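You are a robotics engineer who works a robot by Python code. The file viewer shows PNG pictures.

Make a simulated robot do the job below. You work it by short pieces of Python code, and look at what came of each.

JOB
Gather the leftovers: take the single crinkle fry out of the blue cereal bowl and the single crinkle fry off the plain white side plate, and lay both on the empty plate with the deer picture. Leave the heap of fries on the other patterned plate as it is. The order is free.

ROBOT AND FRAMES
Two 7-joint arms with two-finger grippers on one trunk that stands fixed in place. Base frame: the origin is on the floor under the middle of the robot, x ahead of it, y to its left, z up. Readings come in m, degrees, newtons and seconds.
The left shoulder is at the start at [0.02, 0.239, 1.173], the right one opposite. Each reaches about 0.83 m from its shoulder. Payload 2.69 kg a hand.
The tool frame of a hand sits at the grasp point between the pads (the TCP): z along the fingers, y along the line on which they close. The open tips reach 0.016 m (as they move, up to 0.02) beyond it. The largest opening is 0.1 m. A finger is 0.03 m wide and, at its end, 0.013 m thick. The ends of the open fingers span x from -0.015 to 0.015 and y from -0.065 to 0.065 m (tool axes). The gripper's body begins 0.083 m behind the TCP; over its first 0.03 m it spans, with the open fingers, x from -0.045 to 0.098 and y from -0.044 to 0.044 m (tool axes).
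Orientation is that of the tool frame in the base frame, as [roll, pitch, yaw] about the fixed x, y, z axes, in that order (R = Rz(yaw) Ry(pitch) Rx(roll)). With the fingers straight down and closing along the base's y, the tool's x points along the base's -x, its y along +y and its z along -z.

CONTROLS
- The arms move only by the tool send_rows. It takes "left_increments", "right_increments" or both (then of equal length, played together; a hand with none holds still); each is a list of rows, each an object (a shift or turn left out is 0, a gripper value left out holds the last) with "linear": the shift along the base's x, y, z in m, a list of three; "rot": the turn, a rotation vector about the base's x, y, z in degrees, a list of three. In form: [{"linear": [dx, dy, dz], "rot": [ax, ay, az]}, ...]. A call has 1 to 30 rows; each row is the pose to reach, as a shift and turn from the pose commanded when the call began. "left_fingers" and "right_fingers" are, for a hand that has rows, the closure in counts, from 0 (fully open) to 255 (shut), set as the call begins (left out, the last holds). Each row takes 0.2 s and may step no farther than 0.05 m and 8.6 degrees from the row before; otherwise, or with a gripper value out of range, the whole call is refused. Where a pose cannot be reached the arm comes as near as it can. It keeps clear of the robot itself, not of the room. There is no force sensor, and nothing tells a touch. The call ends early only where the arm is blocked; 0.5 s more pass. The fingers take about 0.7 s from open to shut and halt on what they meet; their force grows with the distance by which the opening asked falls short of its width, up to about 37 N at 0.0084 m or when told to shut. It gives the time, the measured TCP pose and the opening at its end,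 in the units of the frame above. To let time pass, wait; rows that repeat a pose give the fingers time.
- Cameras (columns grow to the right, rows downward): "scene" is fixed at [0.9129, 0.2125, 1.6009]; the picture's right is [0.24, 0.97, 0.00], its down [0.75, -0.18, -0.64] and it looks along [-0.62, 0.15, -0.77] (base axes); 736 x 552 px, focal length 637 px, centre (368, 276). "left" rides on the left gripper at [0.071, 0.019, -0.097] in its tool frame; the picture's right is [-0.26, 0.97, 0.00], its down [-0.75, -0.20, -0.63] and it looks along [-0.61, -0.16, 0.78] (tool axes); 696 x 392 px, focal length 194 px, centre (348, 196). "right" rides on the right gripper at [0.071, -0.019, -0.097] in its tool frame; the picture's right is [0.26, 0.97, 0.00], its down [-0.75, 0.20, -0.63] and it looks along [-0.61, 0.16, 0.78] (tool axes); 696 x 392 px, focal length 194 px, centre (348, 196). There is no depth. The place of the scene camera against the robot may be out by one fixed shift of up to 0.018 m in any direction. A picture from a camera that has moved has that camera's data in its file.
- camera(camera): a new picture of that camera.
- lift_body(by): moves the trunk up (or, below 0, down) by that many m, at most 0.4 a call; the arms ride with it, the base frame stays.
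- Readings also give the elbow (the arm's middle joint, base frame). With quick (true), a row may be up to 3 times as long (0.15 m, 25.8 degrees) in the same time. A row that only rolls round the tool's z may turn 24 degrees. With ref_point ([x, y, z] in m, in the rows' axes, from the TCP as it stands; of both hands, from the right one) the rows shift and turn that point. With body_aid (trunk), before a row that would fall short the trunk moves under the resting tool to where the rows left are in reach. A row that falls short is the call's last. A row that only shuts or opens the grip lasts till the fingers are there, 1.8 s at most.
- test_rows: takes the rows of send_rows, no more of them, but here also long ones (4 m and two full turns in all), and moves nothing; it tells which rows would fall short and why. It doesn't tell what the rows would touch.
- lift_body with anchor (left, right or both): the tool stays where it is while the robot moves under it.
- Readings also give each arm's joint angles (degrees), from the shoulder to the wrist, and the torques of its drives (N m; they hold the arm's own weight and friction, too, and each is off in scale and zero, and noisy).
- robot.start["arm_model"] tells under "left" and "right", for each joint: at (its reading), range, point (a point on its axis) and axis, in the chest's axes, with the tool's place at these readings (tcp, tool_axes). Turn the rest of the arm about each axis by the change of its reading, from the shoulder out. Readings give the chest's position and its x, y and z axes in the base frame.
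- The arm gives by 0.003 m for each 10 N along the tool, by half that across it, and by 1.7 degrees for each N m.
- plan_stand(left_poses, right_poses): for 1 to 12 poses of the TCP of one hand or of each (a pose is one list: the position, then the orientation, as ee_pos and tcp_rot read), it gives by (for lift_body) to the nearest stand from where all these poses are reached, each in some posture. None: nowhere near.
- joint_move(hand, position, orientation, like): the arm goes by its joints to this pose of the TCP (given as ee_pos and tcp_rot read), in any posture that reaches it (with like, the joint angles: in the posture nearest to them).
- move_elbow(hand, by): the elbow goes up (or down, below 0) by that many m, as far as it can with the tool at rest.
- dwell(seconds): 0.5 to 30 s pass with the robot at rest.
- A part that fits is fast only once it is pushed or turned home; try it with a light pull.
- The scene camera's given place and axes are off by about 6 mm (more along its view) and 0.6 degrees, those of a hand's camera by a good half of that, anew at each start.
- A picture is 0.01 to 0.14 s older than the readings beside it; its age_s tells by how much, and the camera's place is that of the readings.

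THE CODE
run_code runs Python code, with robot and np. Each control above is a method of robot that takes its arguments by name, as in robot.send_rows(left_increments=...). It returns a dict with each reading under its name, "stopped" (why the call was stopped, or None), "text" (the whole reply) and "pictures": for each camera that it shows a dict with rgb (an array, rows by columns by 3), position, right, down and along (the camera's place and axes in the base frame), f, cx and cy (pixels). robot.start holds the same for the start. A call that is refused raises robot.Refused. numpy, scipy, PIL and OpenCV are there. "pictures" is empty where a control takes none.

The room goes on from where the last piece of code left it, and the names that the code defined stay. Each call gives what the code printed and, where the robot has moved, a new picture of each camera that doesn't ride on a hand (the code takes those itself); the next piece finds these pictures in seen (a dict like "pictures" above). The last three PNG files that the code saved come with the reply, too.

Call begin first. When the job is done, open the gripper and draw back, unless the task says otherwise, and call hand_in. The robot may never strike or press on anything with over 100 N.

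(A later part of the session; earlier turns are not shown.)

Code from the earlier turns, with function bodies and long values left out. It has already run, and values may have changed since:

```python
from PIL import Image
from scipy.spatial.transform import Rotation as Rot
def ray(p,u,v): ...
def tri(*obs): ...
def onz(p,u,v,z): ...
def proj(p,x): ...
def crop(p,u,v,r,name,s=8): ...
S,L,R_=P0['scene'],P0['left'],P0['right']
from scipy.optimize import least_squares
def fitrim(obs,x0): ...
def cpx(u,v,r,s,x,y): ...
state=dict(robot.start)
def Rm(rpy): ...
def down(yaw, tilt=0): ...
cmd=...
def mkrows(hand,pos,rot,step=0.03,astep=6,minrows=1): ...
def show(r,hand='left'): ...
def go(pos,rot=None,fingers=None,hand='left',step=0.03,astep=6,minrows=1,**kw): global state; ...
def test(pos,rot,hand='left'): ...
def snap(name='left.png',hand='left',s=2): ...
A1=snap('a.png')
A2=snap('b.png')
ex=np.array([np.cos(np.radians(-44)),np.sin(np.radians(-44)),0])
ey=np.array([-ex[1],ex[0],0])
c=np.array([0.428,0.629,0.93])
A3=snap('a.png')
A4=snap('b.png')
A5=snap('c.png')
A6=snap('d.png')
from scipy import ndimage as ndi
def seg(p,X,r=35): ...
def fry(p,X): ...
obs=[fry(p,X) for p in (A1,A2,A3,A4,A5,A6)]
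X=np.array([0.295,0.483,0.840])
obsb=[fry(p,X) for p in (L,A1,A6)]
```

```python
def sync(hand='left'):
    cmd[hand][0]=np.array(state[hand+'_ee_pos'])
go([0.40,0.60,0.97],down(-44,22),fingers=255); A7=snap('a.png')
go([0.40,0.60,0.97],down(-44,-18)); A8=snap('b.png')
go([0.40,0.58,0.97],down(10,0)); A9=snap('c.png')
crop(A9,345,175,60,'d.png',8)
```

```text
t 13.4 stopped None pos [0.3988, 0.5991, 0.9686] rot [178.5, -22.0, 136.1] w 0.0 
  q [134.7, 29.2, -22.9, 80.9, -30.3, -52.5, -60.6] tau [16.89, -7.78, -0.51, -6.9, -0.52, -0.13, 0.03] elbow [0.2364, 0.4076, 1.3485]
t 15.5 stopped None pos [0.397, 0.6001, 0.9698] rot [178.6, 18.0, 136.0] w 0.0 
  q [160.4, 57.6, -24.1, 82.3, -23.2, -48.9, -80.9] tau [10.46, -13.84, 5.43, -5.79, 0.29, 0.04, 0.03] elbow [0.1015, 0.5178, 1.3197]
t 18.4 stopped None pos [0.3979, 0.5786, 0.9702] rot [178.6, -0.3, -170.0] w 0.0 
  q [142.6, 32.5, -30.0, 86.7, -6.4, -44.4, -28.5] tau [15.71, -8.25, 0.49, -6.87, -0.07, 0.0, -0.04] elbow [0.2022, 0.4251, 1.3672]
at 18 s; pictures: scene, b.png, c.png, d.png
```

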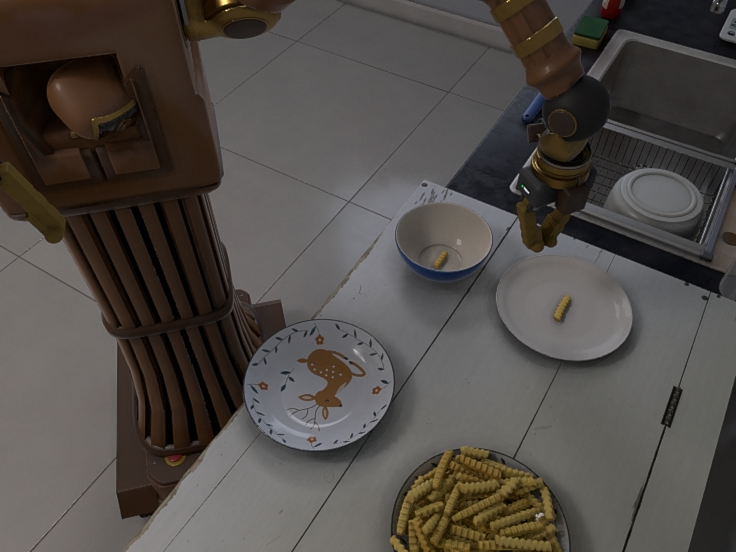

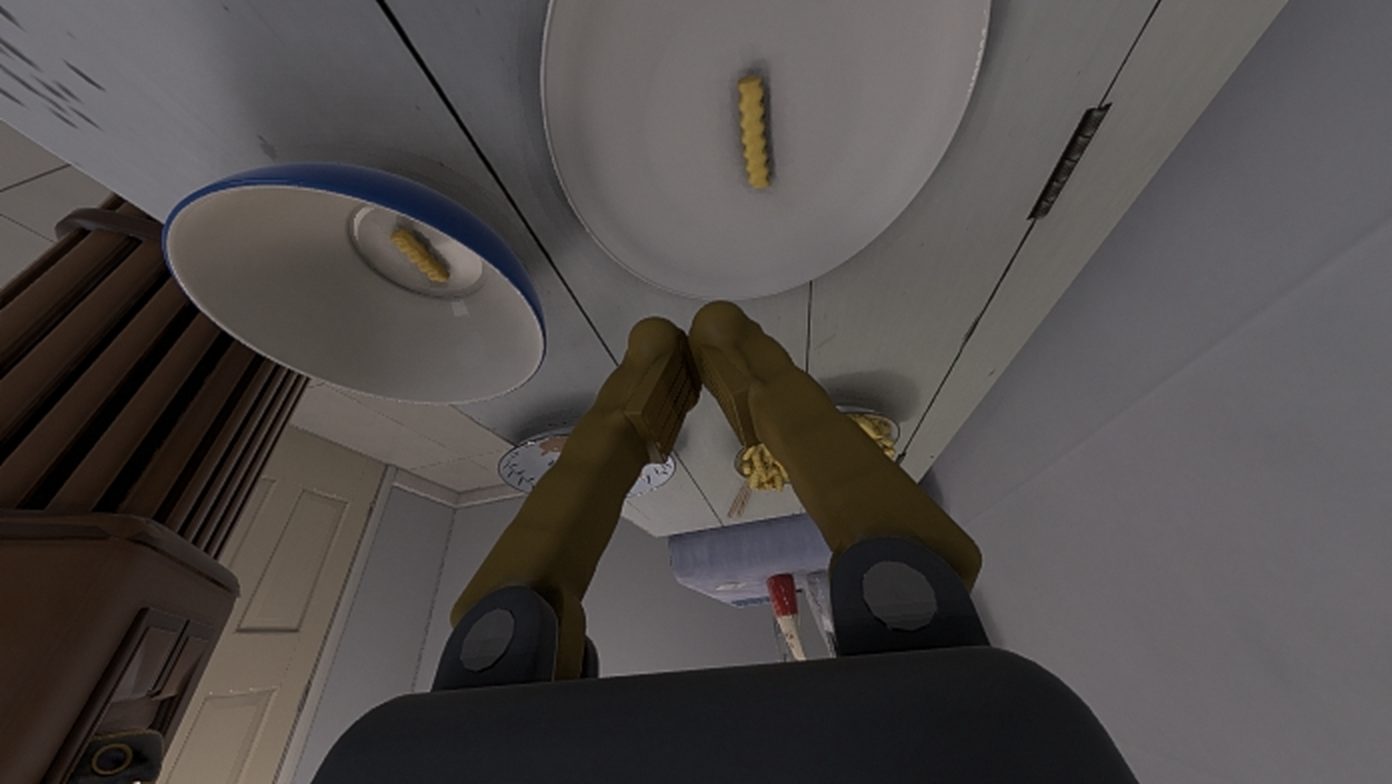

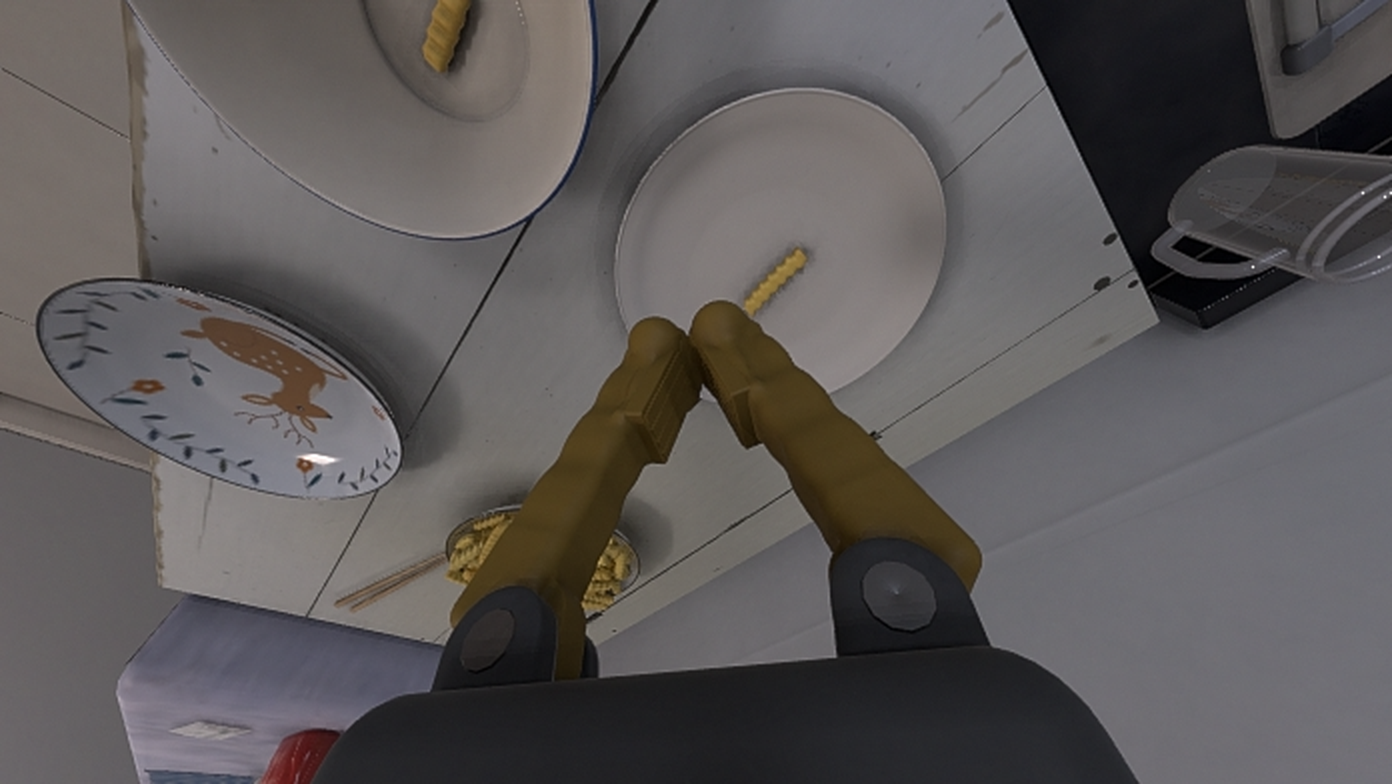

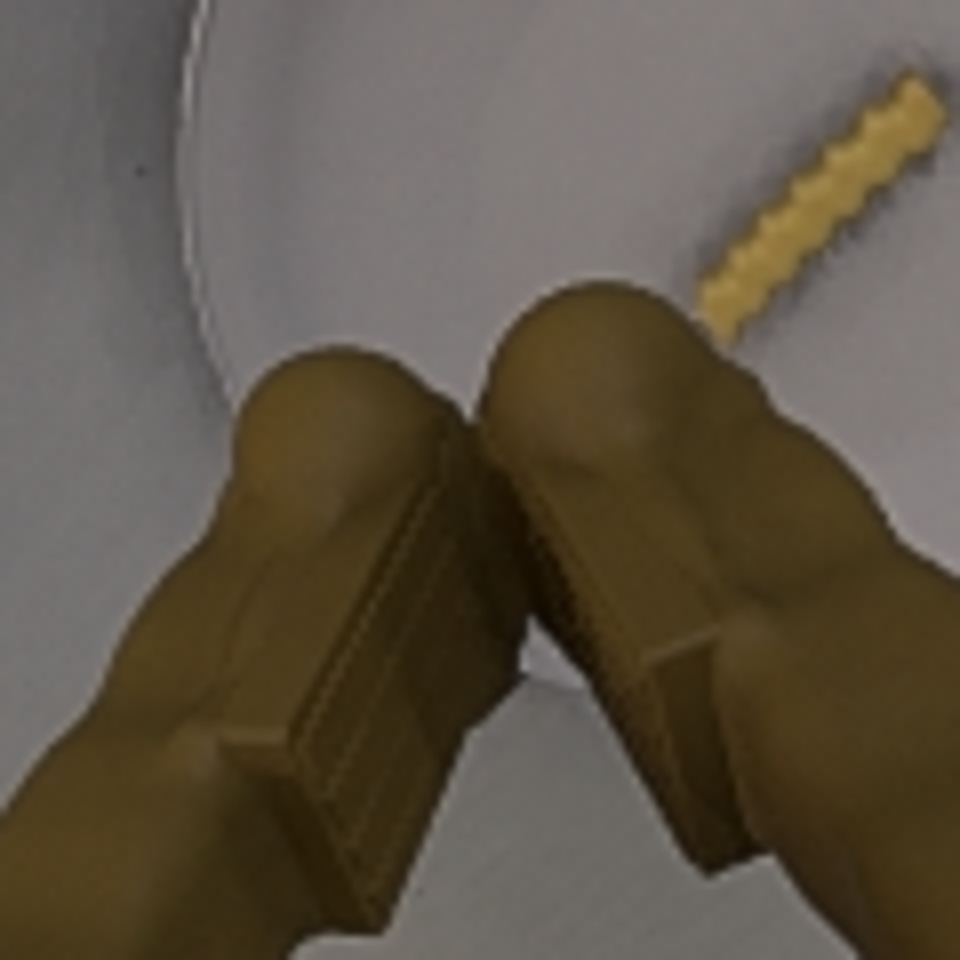

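```python
X=np.array([0.4306,0.629,0.830])
obs=[fry(p,X) for p in (A1,A2,A3,A4,A5,A6,A7,A8)]
X=np.array([0.2965,0.481,0.835])
obsb=[fry(p,X) for p in (L,A1,A6,A7,A8)]
def corr(p,x):
    Rc=np.array([p['right'],p['down'],p['along']]).T
    q=dict(p); R2=Rc@Rot.from_rotvec(x[:3]).as_matrix()
    q['right'],q['down'],q['along']=R2.T; q['position']=np.array(p['position'])+Rc@x[3:6]
    return q
def res(x):
    r=[]
    for k,ob in enumerate((obs,obsb)):
        for p,u,v in ob: r+=list((proj(corr(p,x),x[6+3*k:9+3*k])-[u,v])/0.5)
    r+=list(x[:3]/np.radians(0.35))+list(x[3:6]/0.003)
    return r
s=least_squares(res,np.r_[np.zeros(6),0.43,0.629,0.83,0.296,0.481,0.835],x_scale=0.001)
print(np.degrees(s.x[:3]).round(2),s.x[3:].round(4)); print(s.fun.round(1))
print(np.sqrt(np.diag(np.linalg.inv(s.jac.T@s.jac))).round(4))
CX=s.x[:6]
```

```text
d 2.8 n 256 c [0.43   0.6292] ang -44.5 len 0.0491 wid 0.0102 [351.4 112.1]
  d 3.0 n 420 c [0.4307 0.629 ] ang -45.0 len 0.0499 wid 0.0105 [354.5 131.7]
  d 5.5 n 729 c [0.4305 0.6294] ang -44.7 len 0.0499 wid 0.0104 [335.8  63.3]
  d 2.7 n 263 c [0.4303 0.6303] ang -44.4 len 0.0503 wid 0.0105 [365.2 177.3]
  d 3.0 n 408 c [0.4305 0.6286] ang -44.8 len 0.0499 wid 0.0109 [292.8 128.7]
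  d 3.3 n 561 c [0.4307 0.6285] ang -44.5 len 0.0502 wid 0.0113 [402.1  77. ]
  d 2.3 n 261 c [0.4296 0.63  ] ang -44.9 len 0.0488 wid 0.0098 [389.3 153.5]
  d 3.6 n 504 c [0.4312 0.6287] ang -44.8 len 0.0504 wid 0.0109 [376.9  70.1]
  d 1.8 n 107 c [0.2958 0.4815] ang -45.0 len 0.0318 wid 0.0069 [352.9  72.7]
  d 1.5 n 75 c [0.297  0.4816] ang -44.2 len 0.0312 wid 0.0064 [222.7 153.8]
  d 1.4 n 158 c [0.297  0.4809] ang -44.0 len 0.0320 wid 0.0081 [231.3 134.7]
  d 2.2 n 85 c [0.296  0.4825] ang -45.1 len 0.0319 wid 0.0068 [250.5 193.1]
  d 1.8 n 143 c [0.2964 0.4806] ang -44.3 len 0.0323 wid 0.0075 [209.6 130.2]
[-0.07  0.02  0.05] [-1.100e-03 -6.000e-04 -3.100e-03  4.286e-01  6.304e-01  8.317e-01
  2.939e-01  4.810e-01  8.348e-01]
[ 0.5  0.4 -0.1 -0.5 -0.3  0.9 -0.8  1.2  0.6 -0.8  0.3 -1.4 -0.   0.3
 -0.2  0.2 -0.1  0.1 -0.5 -0.1 -0.5 -0.7  0.4  0.6  0.5  0.1 -0.2  0.1
  0.1 -0.4 -0.2 -1. ]
[0.0043 0.0037 0.0032 0.0015 0.0016 0.0012 0.0015 0.0014 0.001  0.0018
 0.0012 0.0018]
at 18 s; pictures: none, as the robot has not moved
```

```python
def sync(hand='left'):
    cmd[hand]=[np.array(state[hand+'_ee_pos']),Rm(state[hand+'_tcp_rot'])]
sync()
F1=np.array([0.4286,0.6304,0.8317]); F2=np.array([0.2939,0.481,0.8348])
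go([F1[0],F1[1],0.92],down(-44.7),fingers=180)
sync()
go([F1[0],F1[1],0.87],down(-44.7),step=0.015)
B1=snap('a.png'); crop(B1,345,175,60,'b.png',8)
print(proj(corr(B1,CX),F1), proj(corr(B1,CX),state['left_ee_pos']))
```

```text
t 21.0 stopped None pos [0.4277, 0.632, 0.9174] rot [-179.6, 0.0, 135.4] w 0.029 
  q [129.9, 48.5, -11.6, 65.4, -22.5, -53.0, -77.7] tau [16.41, -8.47, 2.11, -6.97, -0.09, 0.07, 0.04] elbow [0.1992, 0.4837, 1.2876]
t 23.0 stopped None pos [0.4298, 0.6299, 0.8704] rot [179.8, 0.3, 135.3] w 0.029 
  q [121.1, 49.7, -7.2, 63.1, -21.0, -48.3, -78.6] tau [15.75, -7.18, 2.12, -7.45, 0.08, -0.13, -0.03] elbow [0.2101, 0.4876, 1.2559]
[347.63428351 159.77482182] [349.07828132 190.27959186]
at 23 s; pictures: scene, a.png, b.png
```

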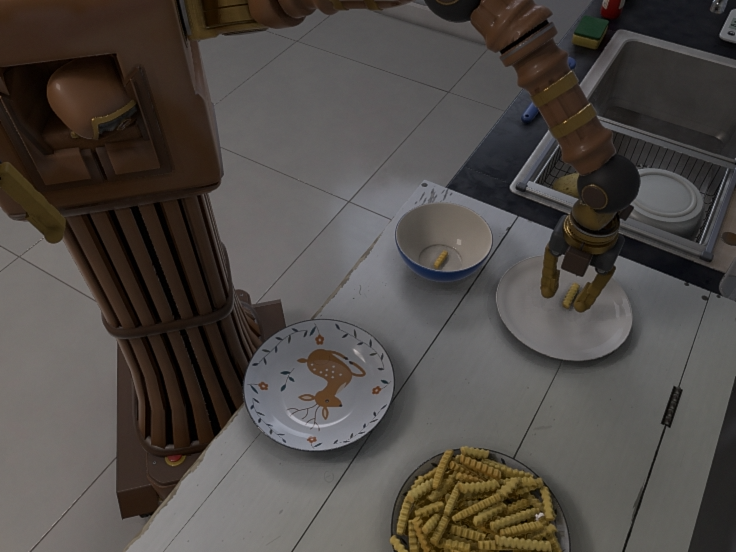

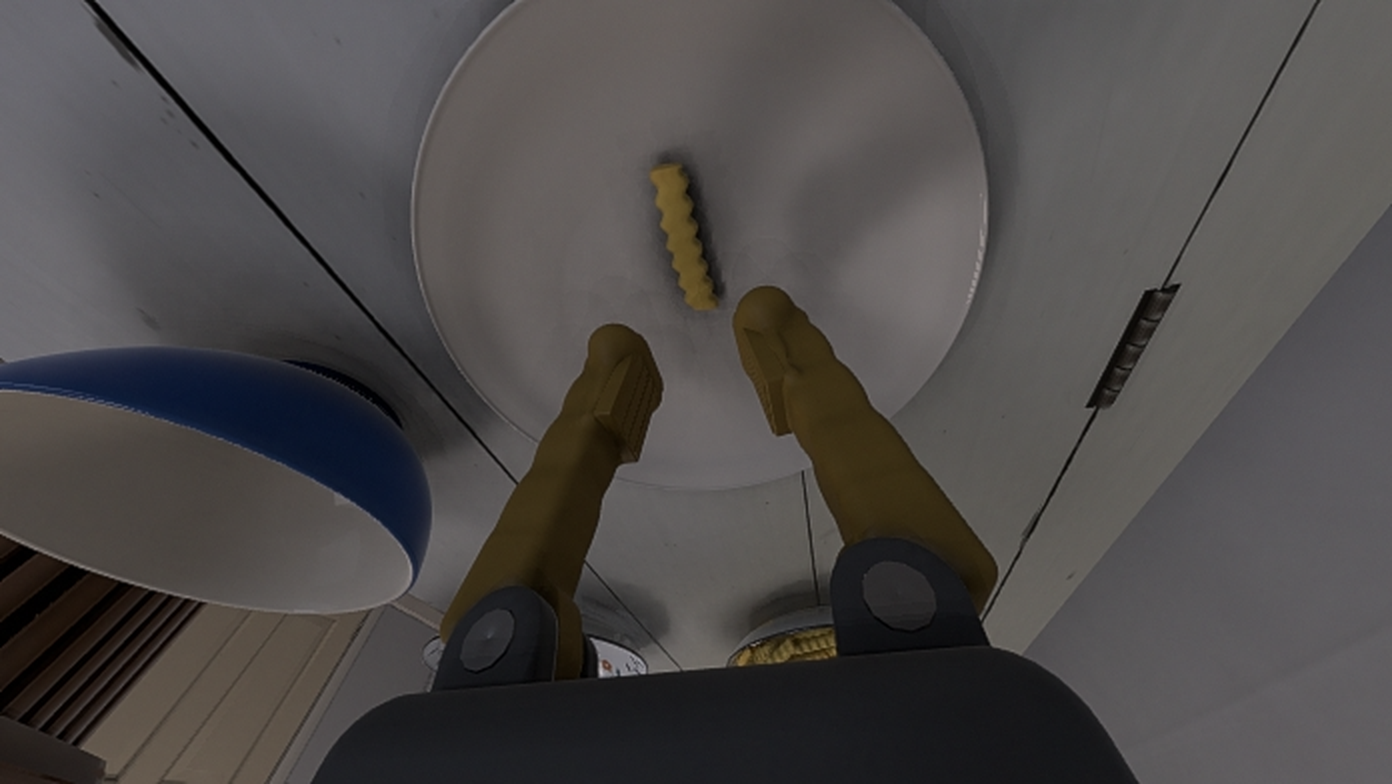

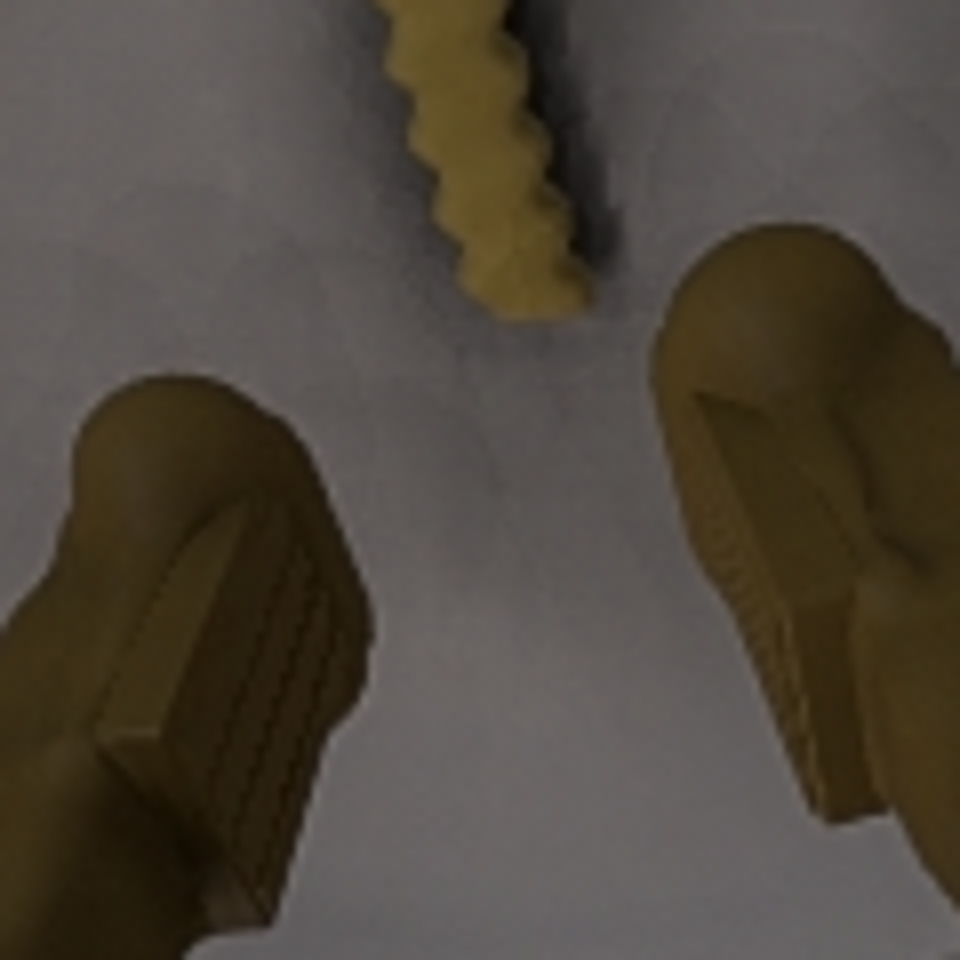

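```python
S1=seen['scene']
def two(pa,pb,box,name,s=4):
    ims=[Image.fromarray(p['rgb']).crop(box).resize(((box[2]-box[0])*s,(box[3]-box[1])*s),Image.BICUBIC) for p in (pa,pb)]
    o=Image.new('RGB',(ims[0].width,ims[0].height*2)); o.paste(ims[0],(0,0)); o.paste(ims[1],(0,ims[0].height)); o.save(name)
two(S,S1,(380,190,660,375),'a.png',4)
fry(corr(B1,CX),F1)
robot.dwell(seconds=2)
B2=snap('b.png')
fry(corr(B2,CX),F1)
```

```text
d 48.3 n 572 c [0.4087 0.6536] ang -48.2 len 0.0467 wid 0.0087 [339.8 121.6]
  d 44.2 n 815 c [0.4102 0.6531] ang -45.9 len 0.0504 wid 0.0102 [341.  123.2]
at 25 s; pictures: scene, a.png, b.png
```

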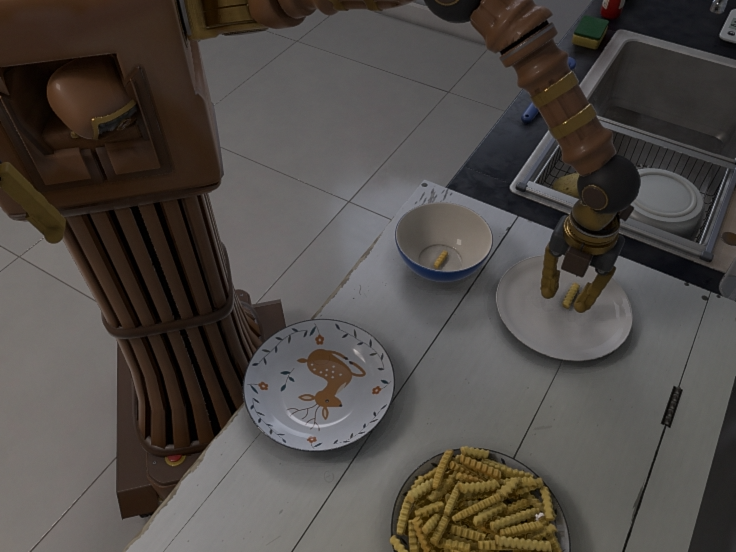

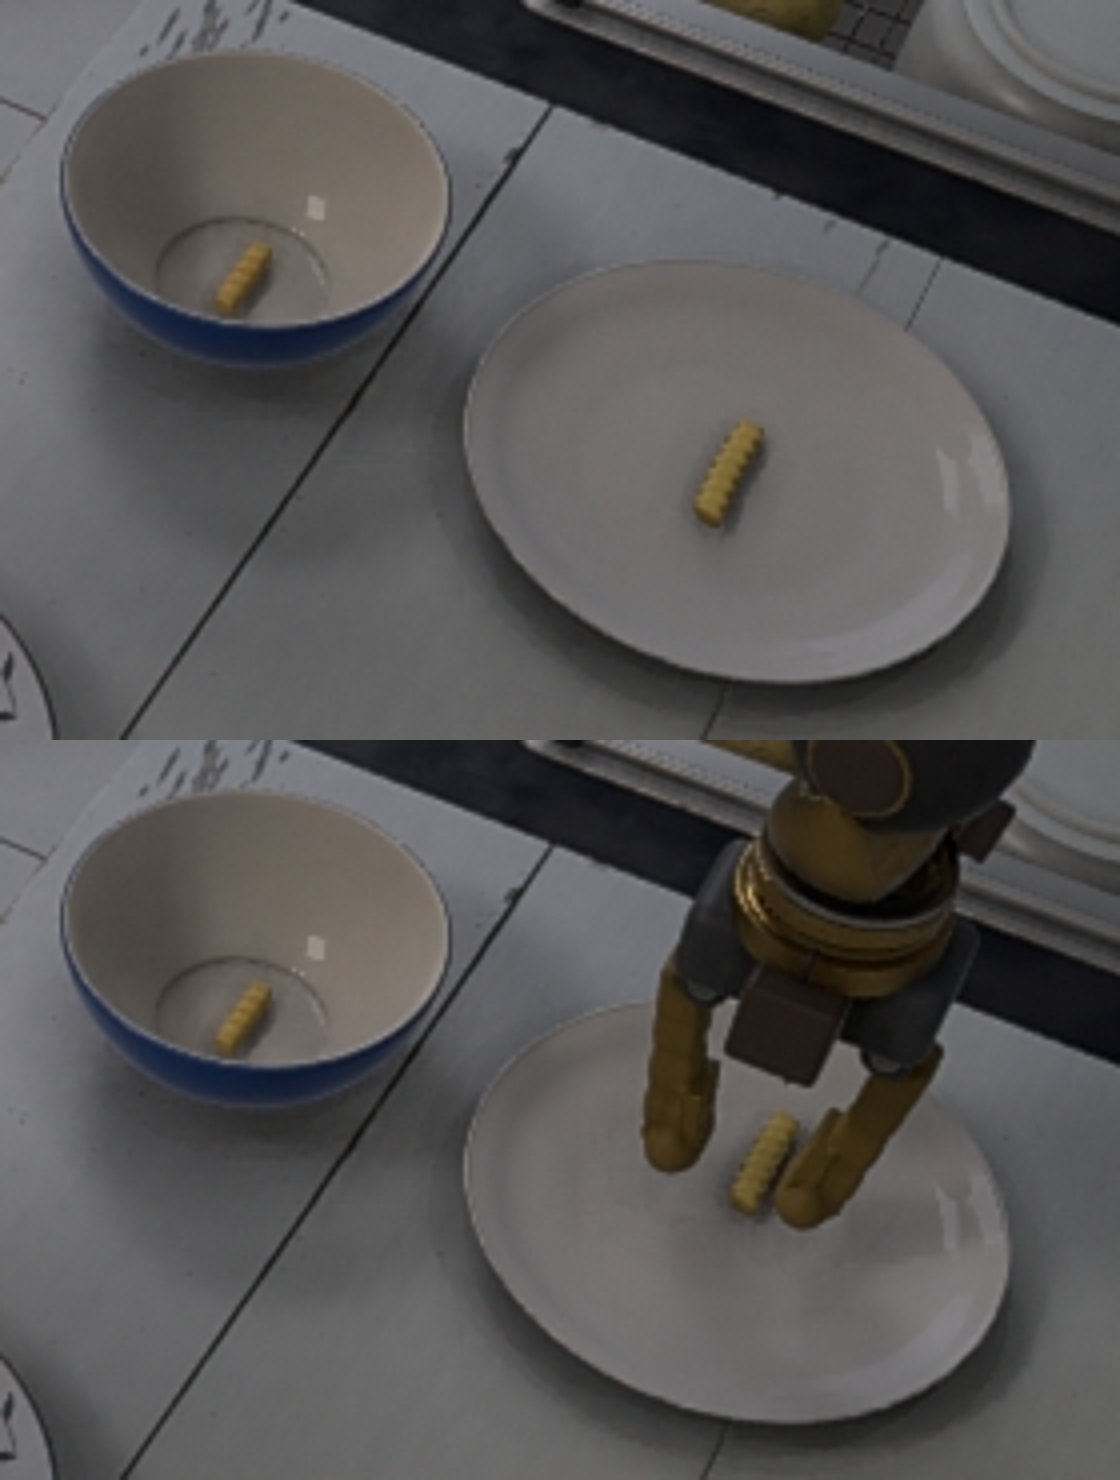

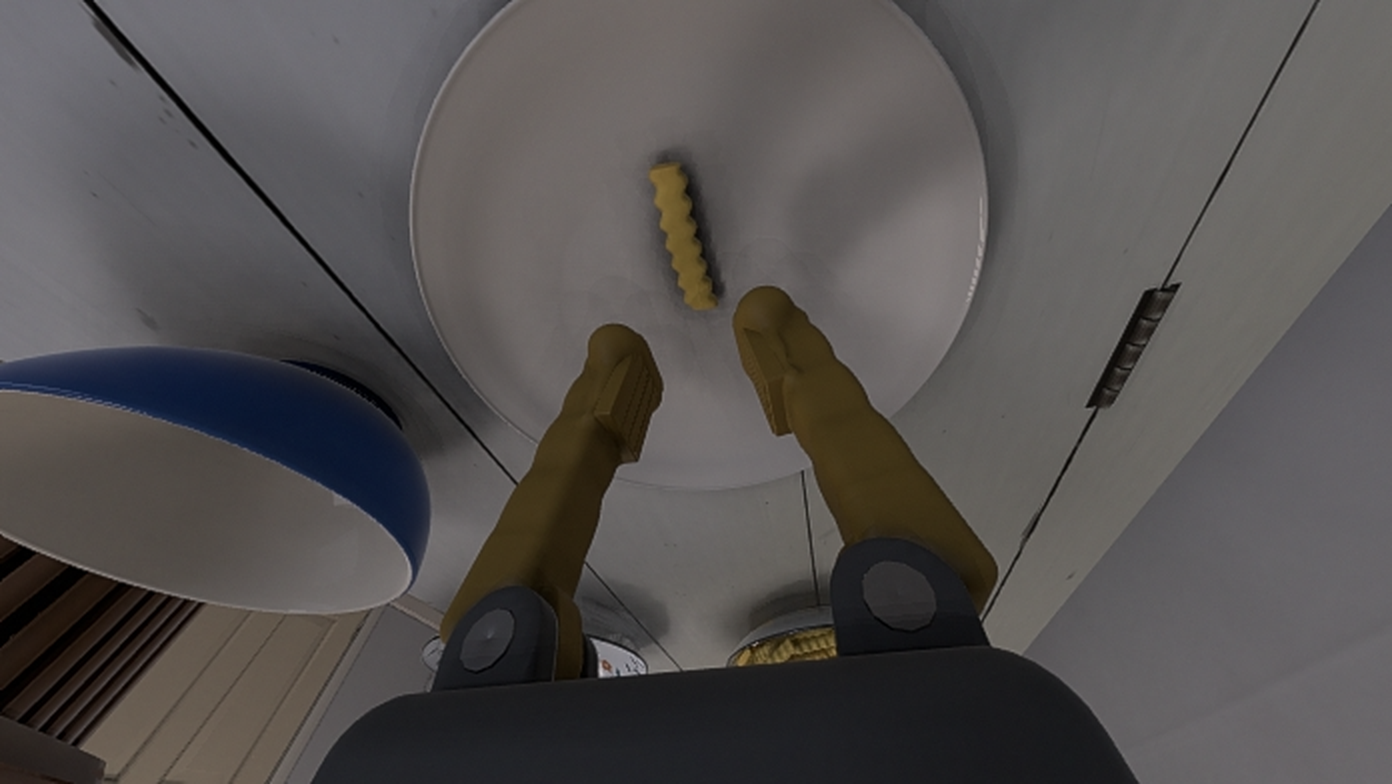

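```python
def seg(p,X,r=35):
    u,v=proj(p,X); im=p['rgb'].astype(float)
    y=(im[...,0]+im[...,1])/2-im[...,2]
    m=(y>30)&(im[...,0]>70)
    lab,n=ndi.label(m)
    best=None
    for i in range(1,n+1):
        vv,uu=np.nonzero(lab==i)
        if len(uu)<15: continue
        d=np.hypot(uu.mean()-u,vv.mean()-v)
        if best is None or d<best[0]: best=(d,uu+.5,vv+.5)
    return best
F1=np.array([0.4102,0.6531,0.8317])
go([F1[0],F1[1],0.87],down(-45.5),step=0.015)
B3=snap('a.png'); crop(B3,345,175,60,'b.png',8)
o3=fry(corr(B3,CX),F1); o2=fry(corr(B2,CX),F1)
print(tri(o2,o3))
```

```text
t 25.9 stopped None pos [0.4096, 0.6531, 0.8706] rot [179.7, 0.2, 134.4] w 0.029 
  q [122.4, 52.8, -8.2, 61.9, -22.0, -49.2, -82.2] tau [15.69, -7.23, 1.83, -6.78, -0.12, 0.07, -0.05] elbow [0.1967, 0.4981, 1.2491]
  d 3.8 n 740 c [0.4108 0.6531] ang -45.2 len 0.0521 wid 0.0115 [349.  159.6]
  d 6.2 n 1038 c [0.4107 0.6536] ang -45.4 len 0.0515 wid 0.0118 [341.9 122.9]
(array([0.4104, 0.6541, 0.8335]), [0.0001, 0.0001])
at 26 s; pictures: scene, a.png, b.png
```

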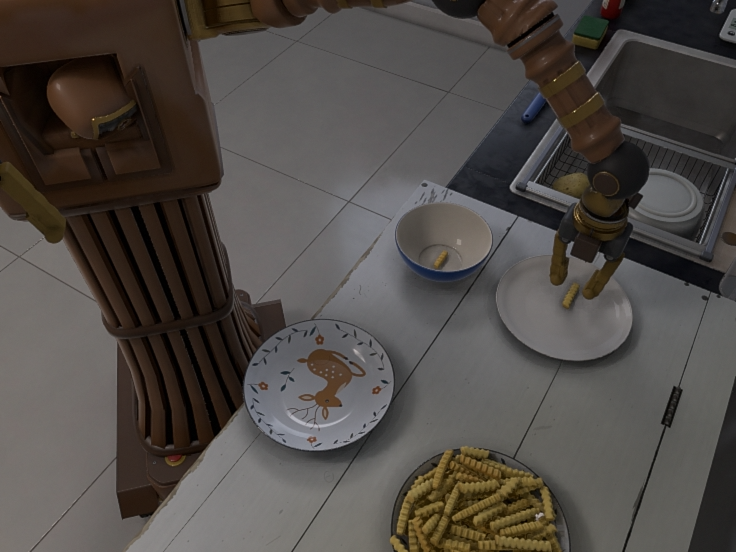

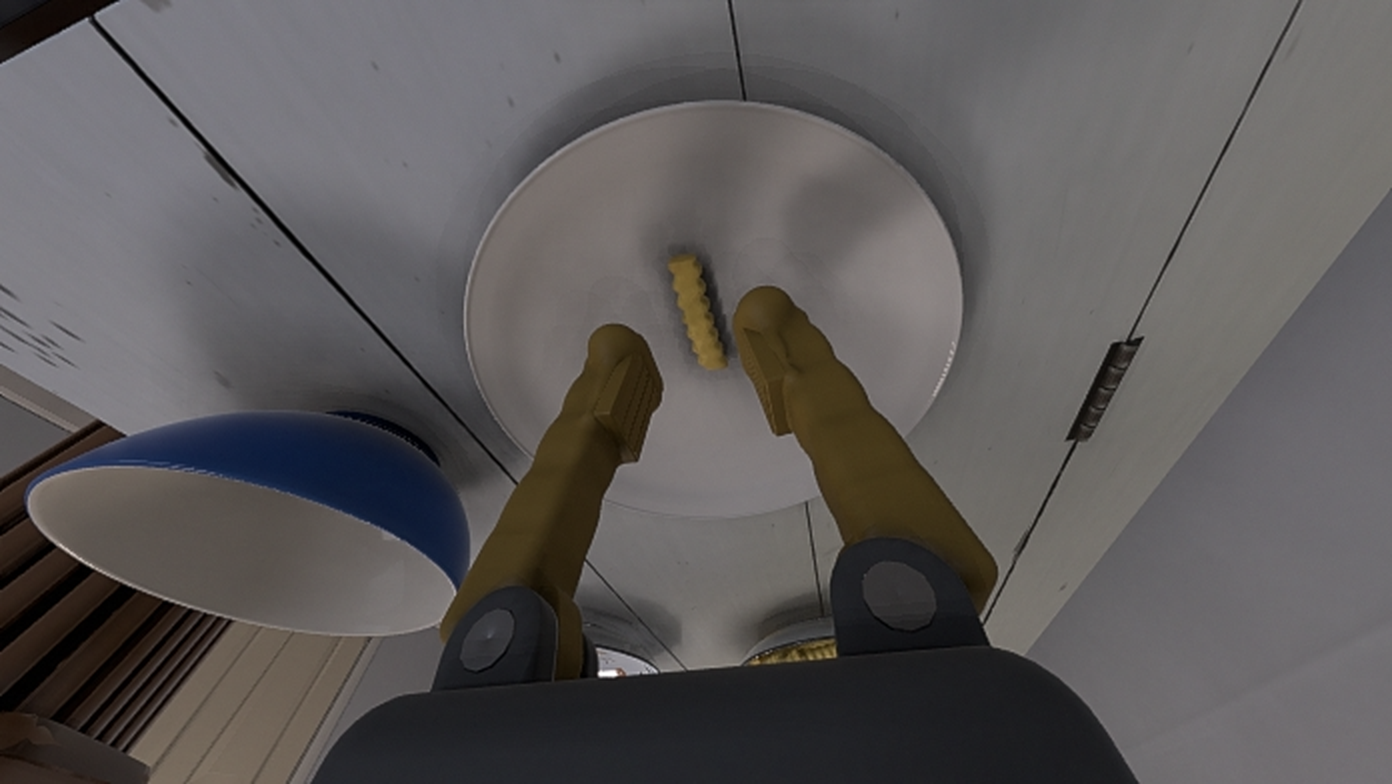

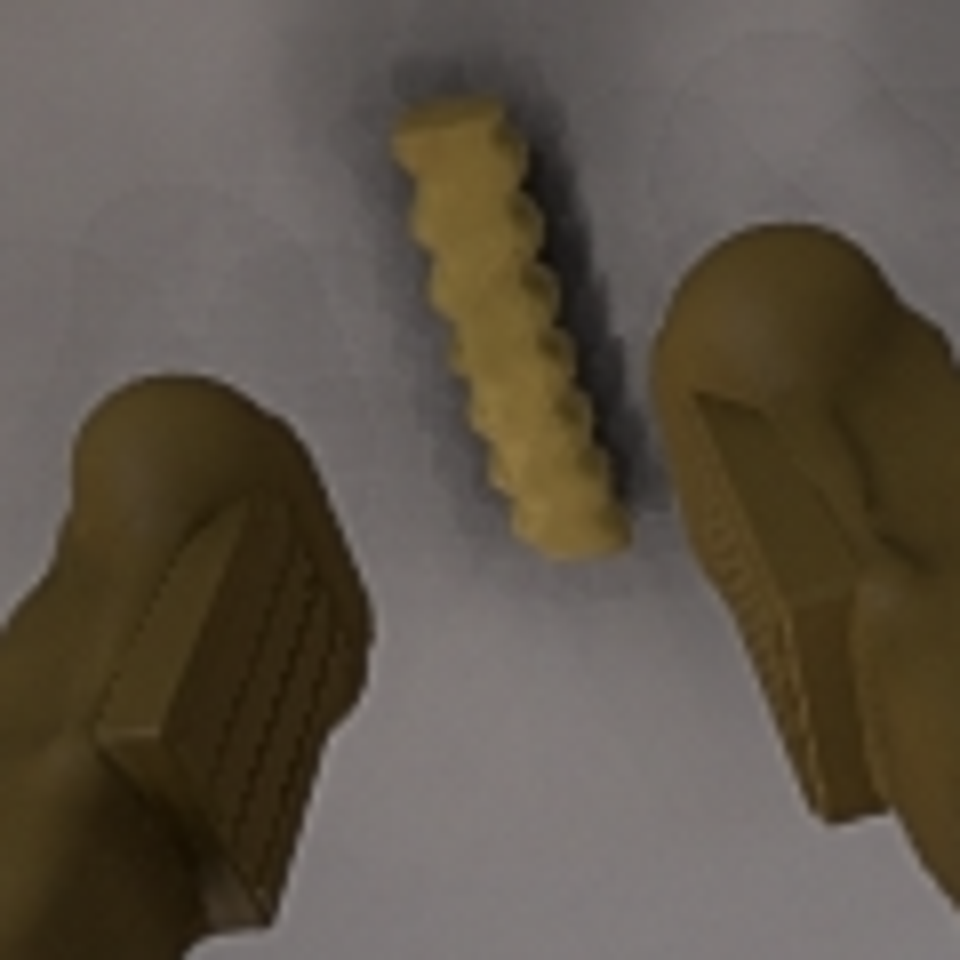

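```python
def stepz(z,xy=None):
    global state
    p=cmd['left'][0].copy(); p[2]=z
    if xy is not None: p[:2]=xy
    r=robot.send_rows(left_increments=mkrows('left',p,cmd['left'][1],step=0.008)); state=r
    cmd['left'][0]=p
    print('cmd %.4f'%z,r['left_ee_pos'],'dz %.4f'%(r['left_ee_pos'][2]-z),r['left_tcp_rot'],r['left_width'],r['left_joint torques'],r['stopped'])
    return r
stepz(0.857,xy=[0.4108,0.6538])
for z in (0.855,0.854,0.853,0.852,0.851,0.850,0.849):
    r=stepz(z)
    if r['stopped'] or r['left_ee_pos'][2]-z>0.0018: break
B4=snap('a.png'); crop(B4,345,175,60,'b.png',8)
```

```text
cmd 0.8570 [0.4111, 0.6537, 0.8576] dz 0.0006 [179.7, 0.1, 134.4] 0.029 [14.91, -6.2, 2.4, -7.49, 0.09, 0.06, -0.02] None
cmd 0.8550 [0.4117, 0.6538, 0.8556] dz 0.0006 [179.7, 0.1, 134.4] 0.029 [14.92, -6.06, 2.16, -7.41, 0.04, 0.08, -0.03] None
cmd 0.8540 [0.4122, 0.6526, 0.8556] dz 0.0016 [179.7, 0.1, 134.4] 0.029 [14.84, -6.81, 1.75, -6.72, -0.06, 0.07, 0.03] None
cmd 0.8530 [0.4122, 0.6543, 0.8535] dz 0.0005 [179.7, 0.1, 134.4] 0.029 [15.49, -6.32, 1.9, -7.5, -0.08, -0.11, 0.0] None
cmd 0.8520 [0.4117, 0.6551, 0.853] dz 0.0010 [179.7, 0.1, 134.4] 0.029 [14.75, -5.89, 2.19, -7.45, 0.07, -0.07, -0.04] None
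cmd 0.8510 [0.4122, 0.6536, 0.8535] dz 0.0025 [179.6, 0.2, 134.4] 0.029 [15.14, -6.87, 1.68, -6.84, -0.03, 0.05, 0.06] None
at 29 s; pictures: scene, a.png, b.png
```

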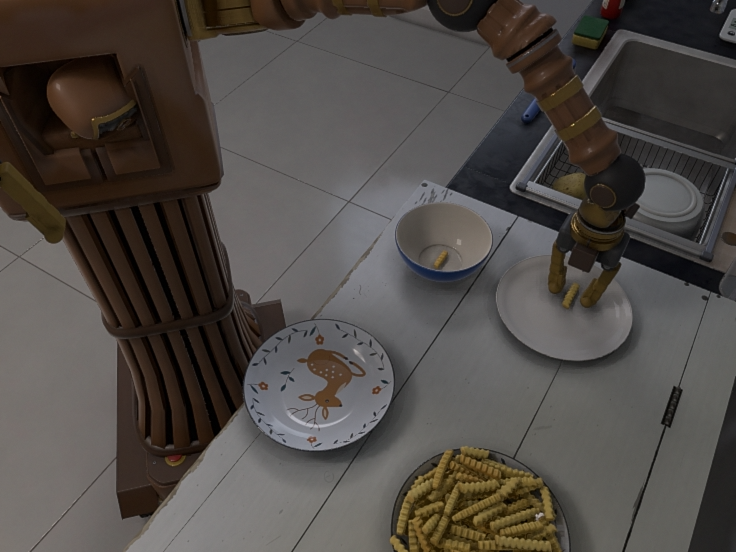

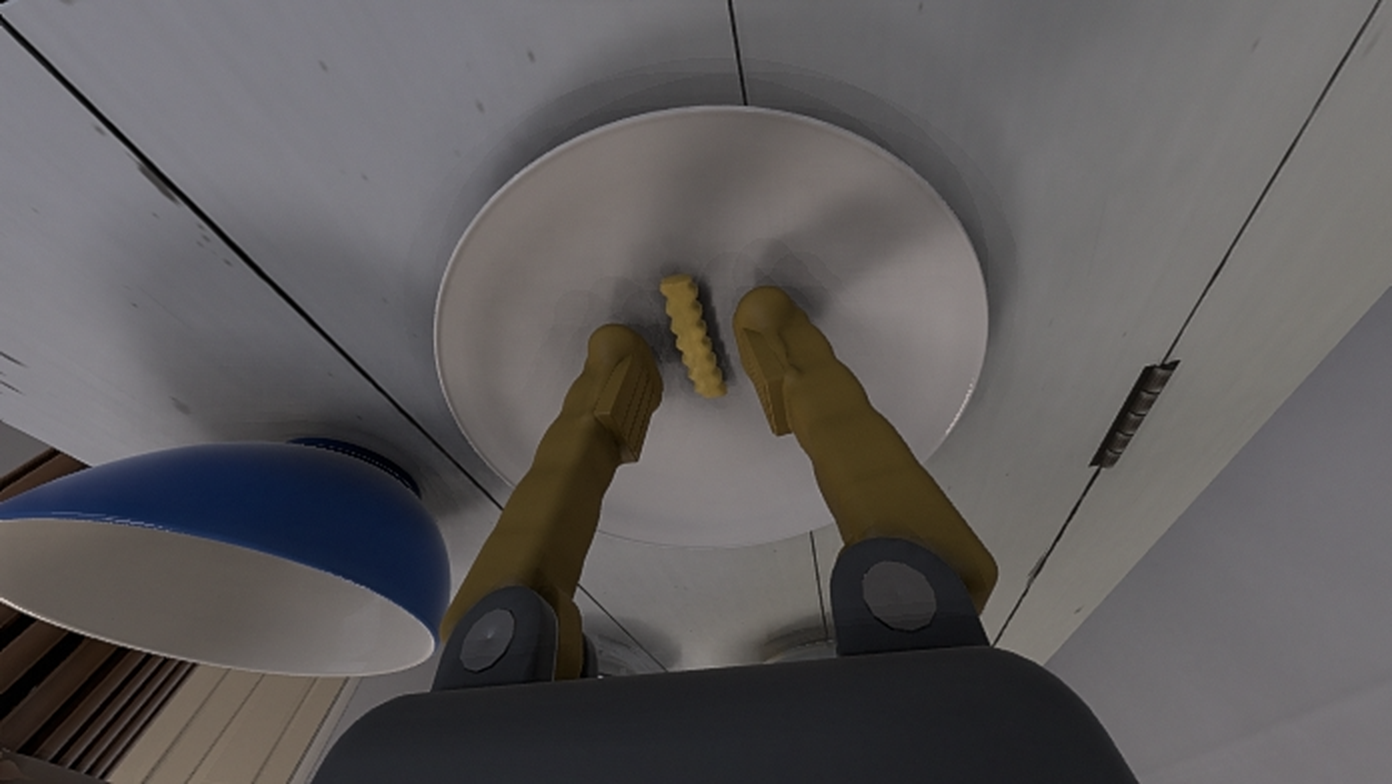

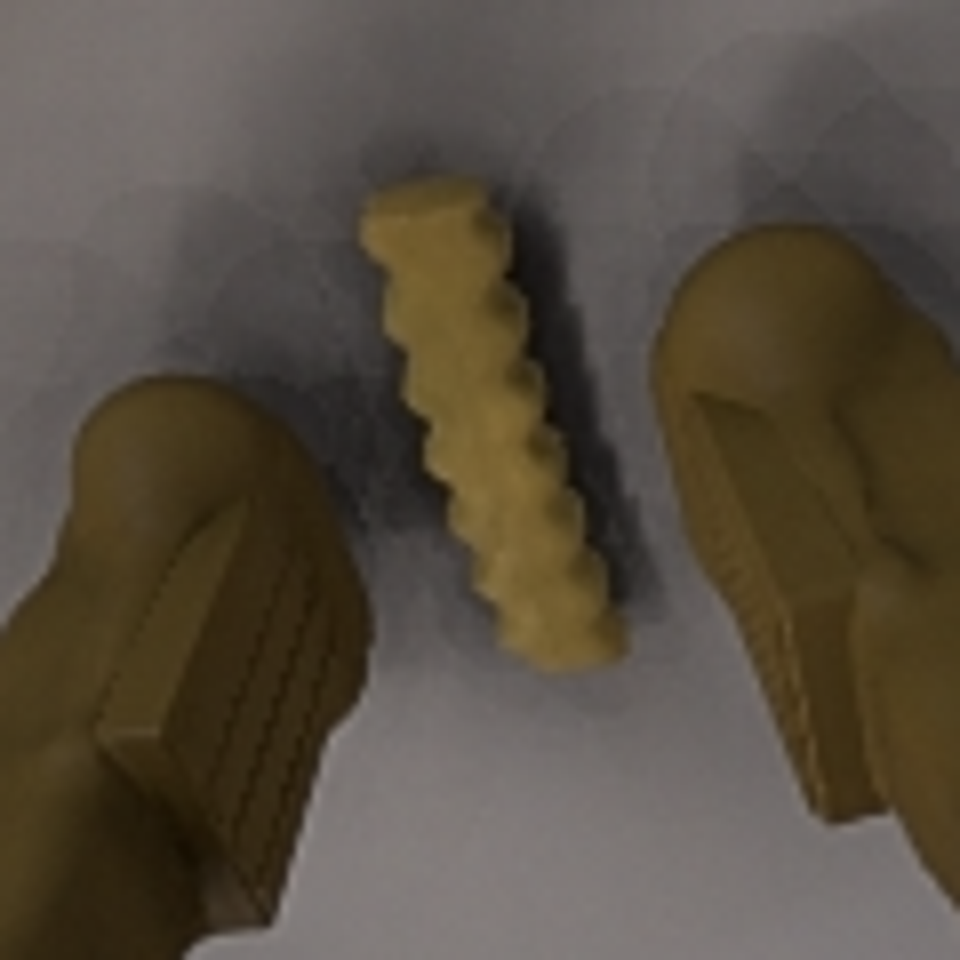

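```python
for z in (0.8495,0.848,0.847,0.846,0.845):
    r=stepz(z)
    if r['stopped'] or r['left_ee_pos'][2]-z>0.003 or r['left_joint torques'][0]<12.8: break
B4=snap('a.png'); crop(B4,345,175,60,'b.png',8)
```

```text
cmd 0.8495 [0.4123, 0.6528, 0.8507] dz 0.0012 [179.6, 0.1, 134.2] 0.029 [14.65, -6.48, 2.12, -6.89, 0.03, 0.12, -0.01] None
cmd 0.8480 [0.4115, 0.6532, 0.8488] dz 0.0008 [179.8, 0.1, 134.4] 0.029 [14.85, -5.9, 2.08, -7.57, 0.05, 0.06, -0.01] None
cmd 0.8470 [0.4114, 0.6529, 0.8483] dz 0.0013 [179.7, 0.2, 134.3] 0.029 [15.64, -6.45, 1.59, -6.87, -0.08, 0.05, 0.04] None
cmd 0.8460 [0.4115, 0.6541, 0.8482] dz 0.0022 [179.8, 0.1, 134.3] 0.029 [15.08, -5.82, 2.12, -7.52, 0.07, -0.1, -0.01] None
cmd 0.8450 [0.4101, 0.652, 0.8463] dz 0.0013 [179.8, 0.1, 134.3] 0.029 [15.0, -5.79, 2.14, -7.29, 0.04, 0.06, -0.04] None
at 32 s; pictures: scene, a.png, b.png
```

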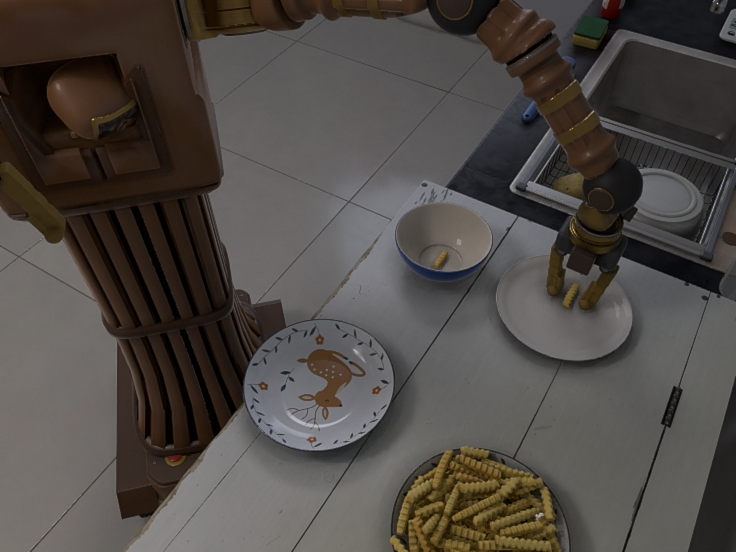

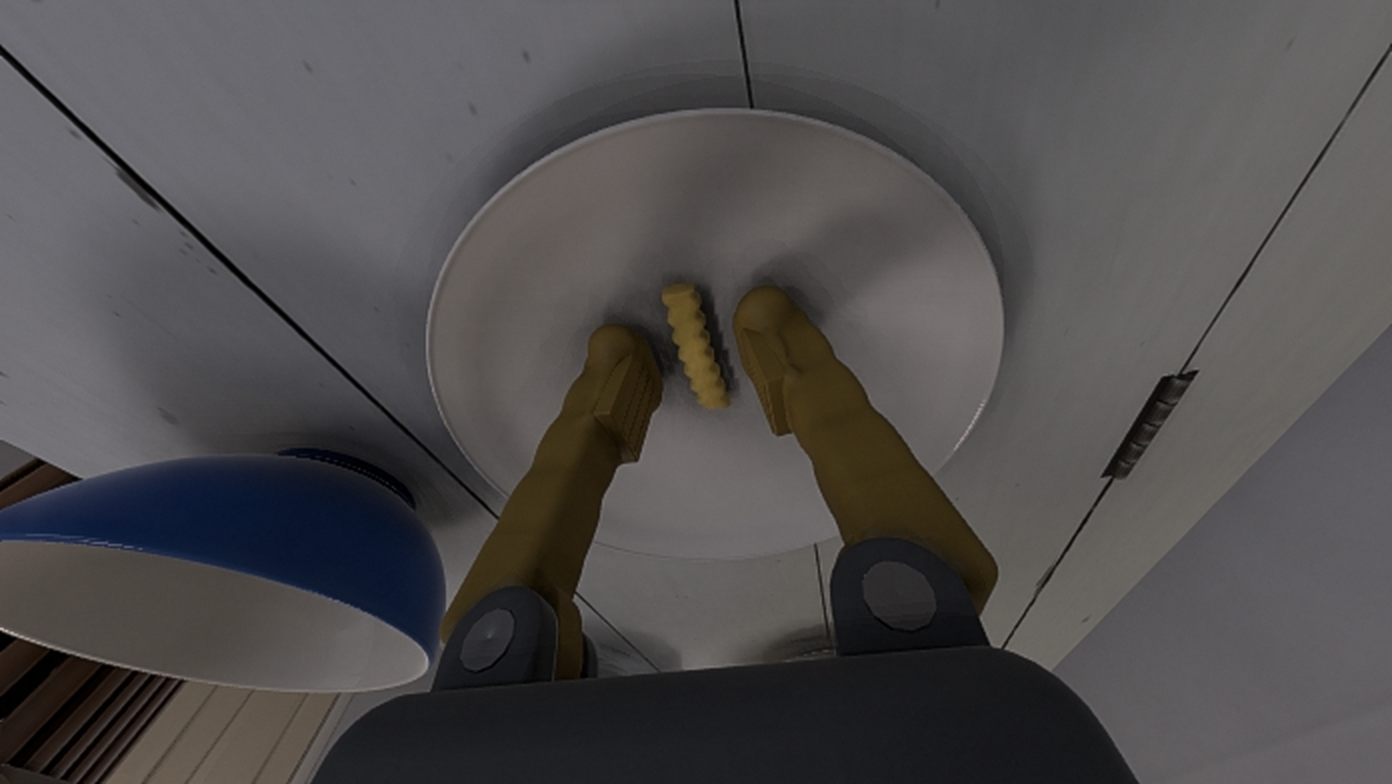

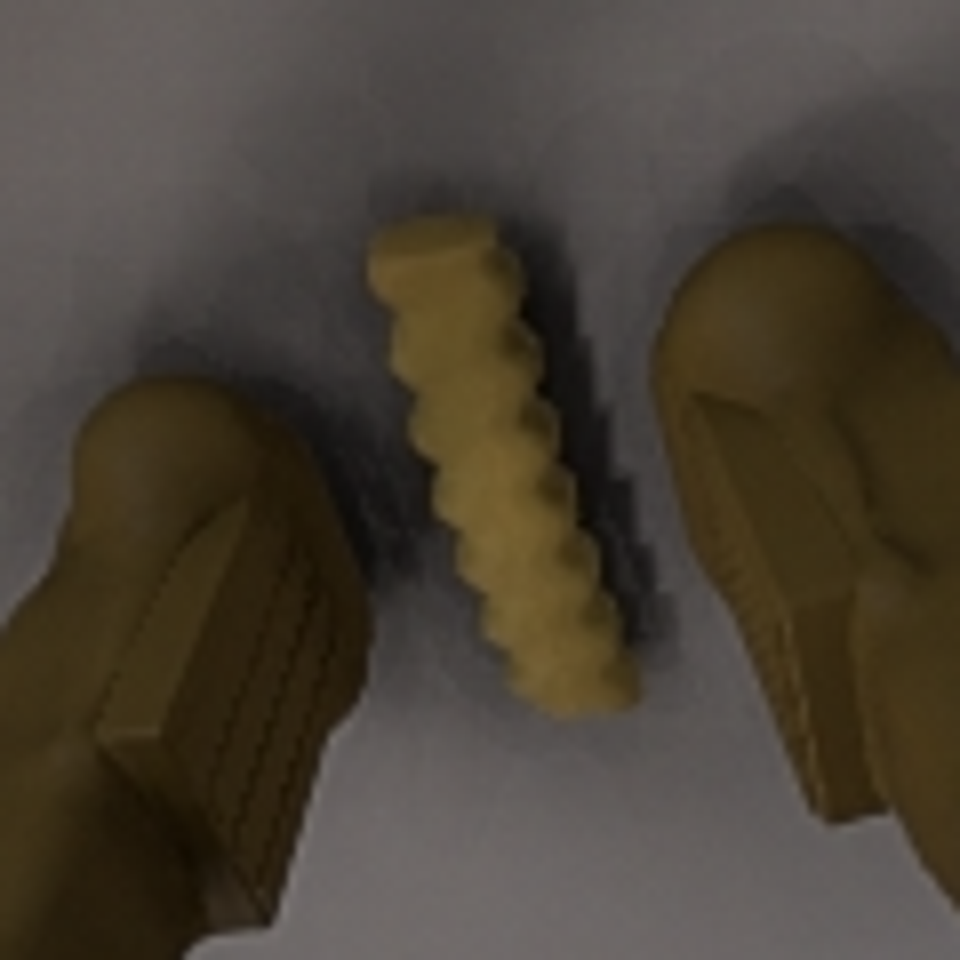

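```python
for z in (0.844,0.843,0.842,0.841):
    r=stepz(z)
    if r['stopped'] or r['left_ee_pos'][2]-z>0.003 or r['left_joint torques'][0]<13.6: break
B5=snap('a.png'); crop(B5,345,175,60,'b.png',8)
```

```text
cmd 0.8440 [0.4102, 0.652, 0.8463] dz 0.0023 [179.8, 0.1, 134.3] 0.029 [15.29, -5.92, 1.92, -7.24, -0.05, -0.02, 0.01] None
cmd 0.8430 [0.4102, 0.6523, 0.846] dz 0.0030 [179.8, 0.1, 134.3] 0.029 [14.88, -5.47, 1.93, -7.07, 0.01, 0.02, -0.05] None
at 32 s; pictures: scene, a.png, b.png
```

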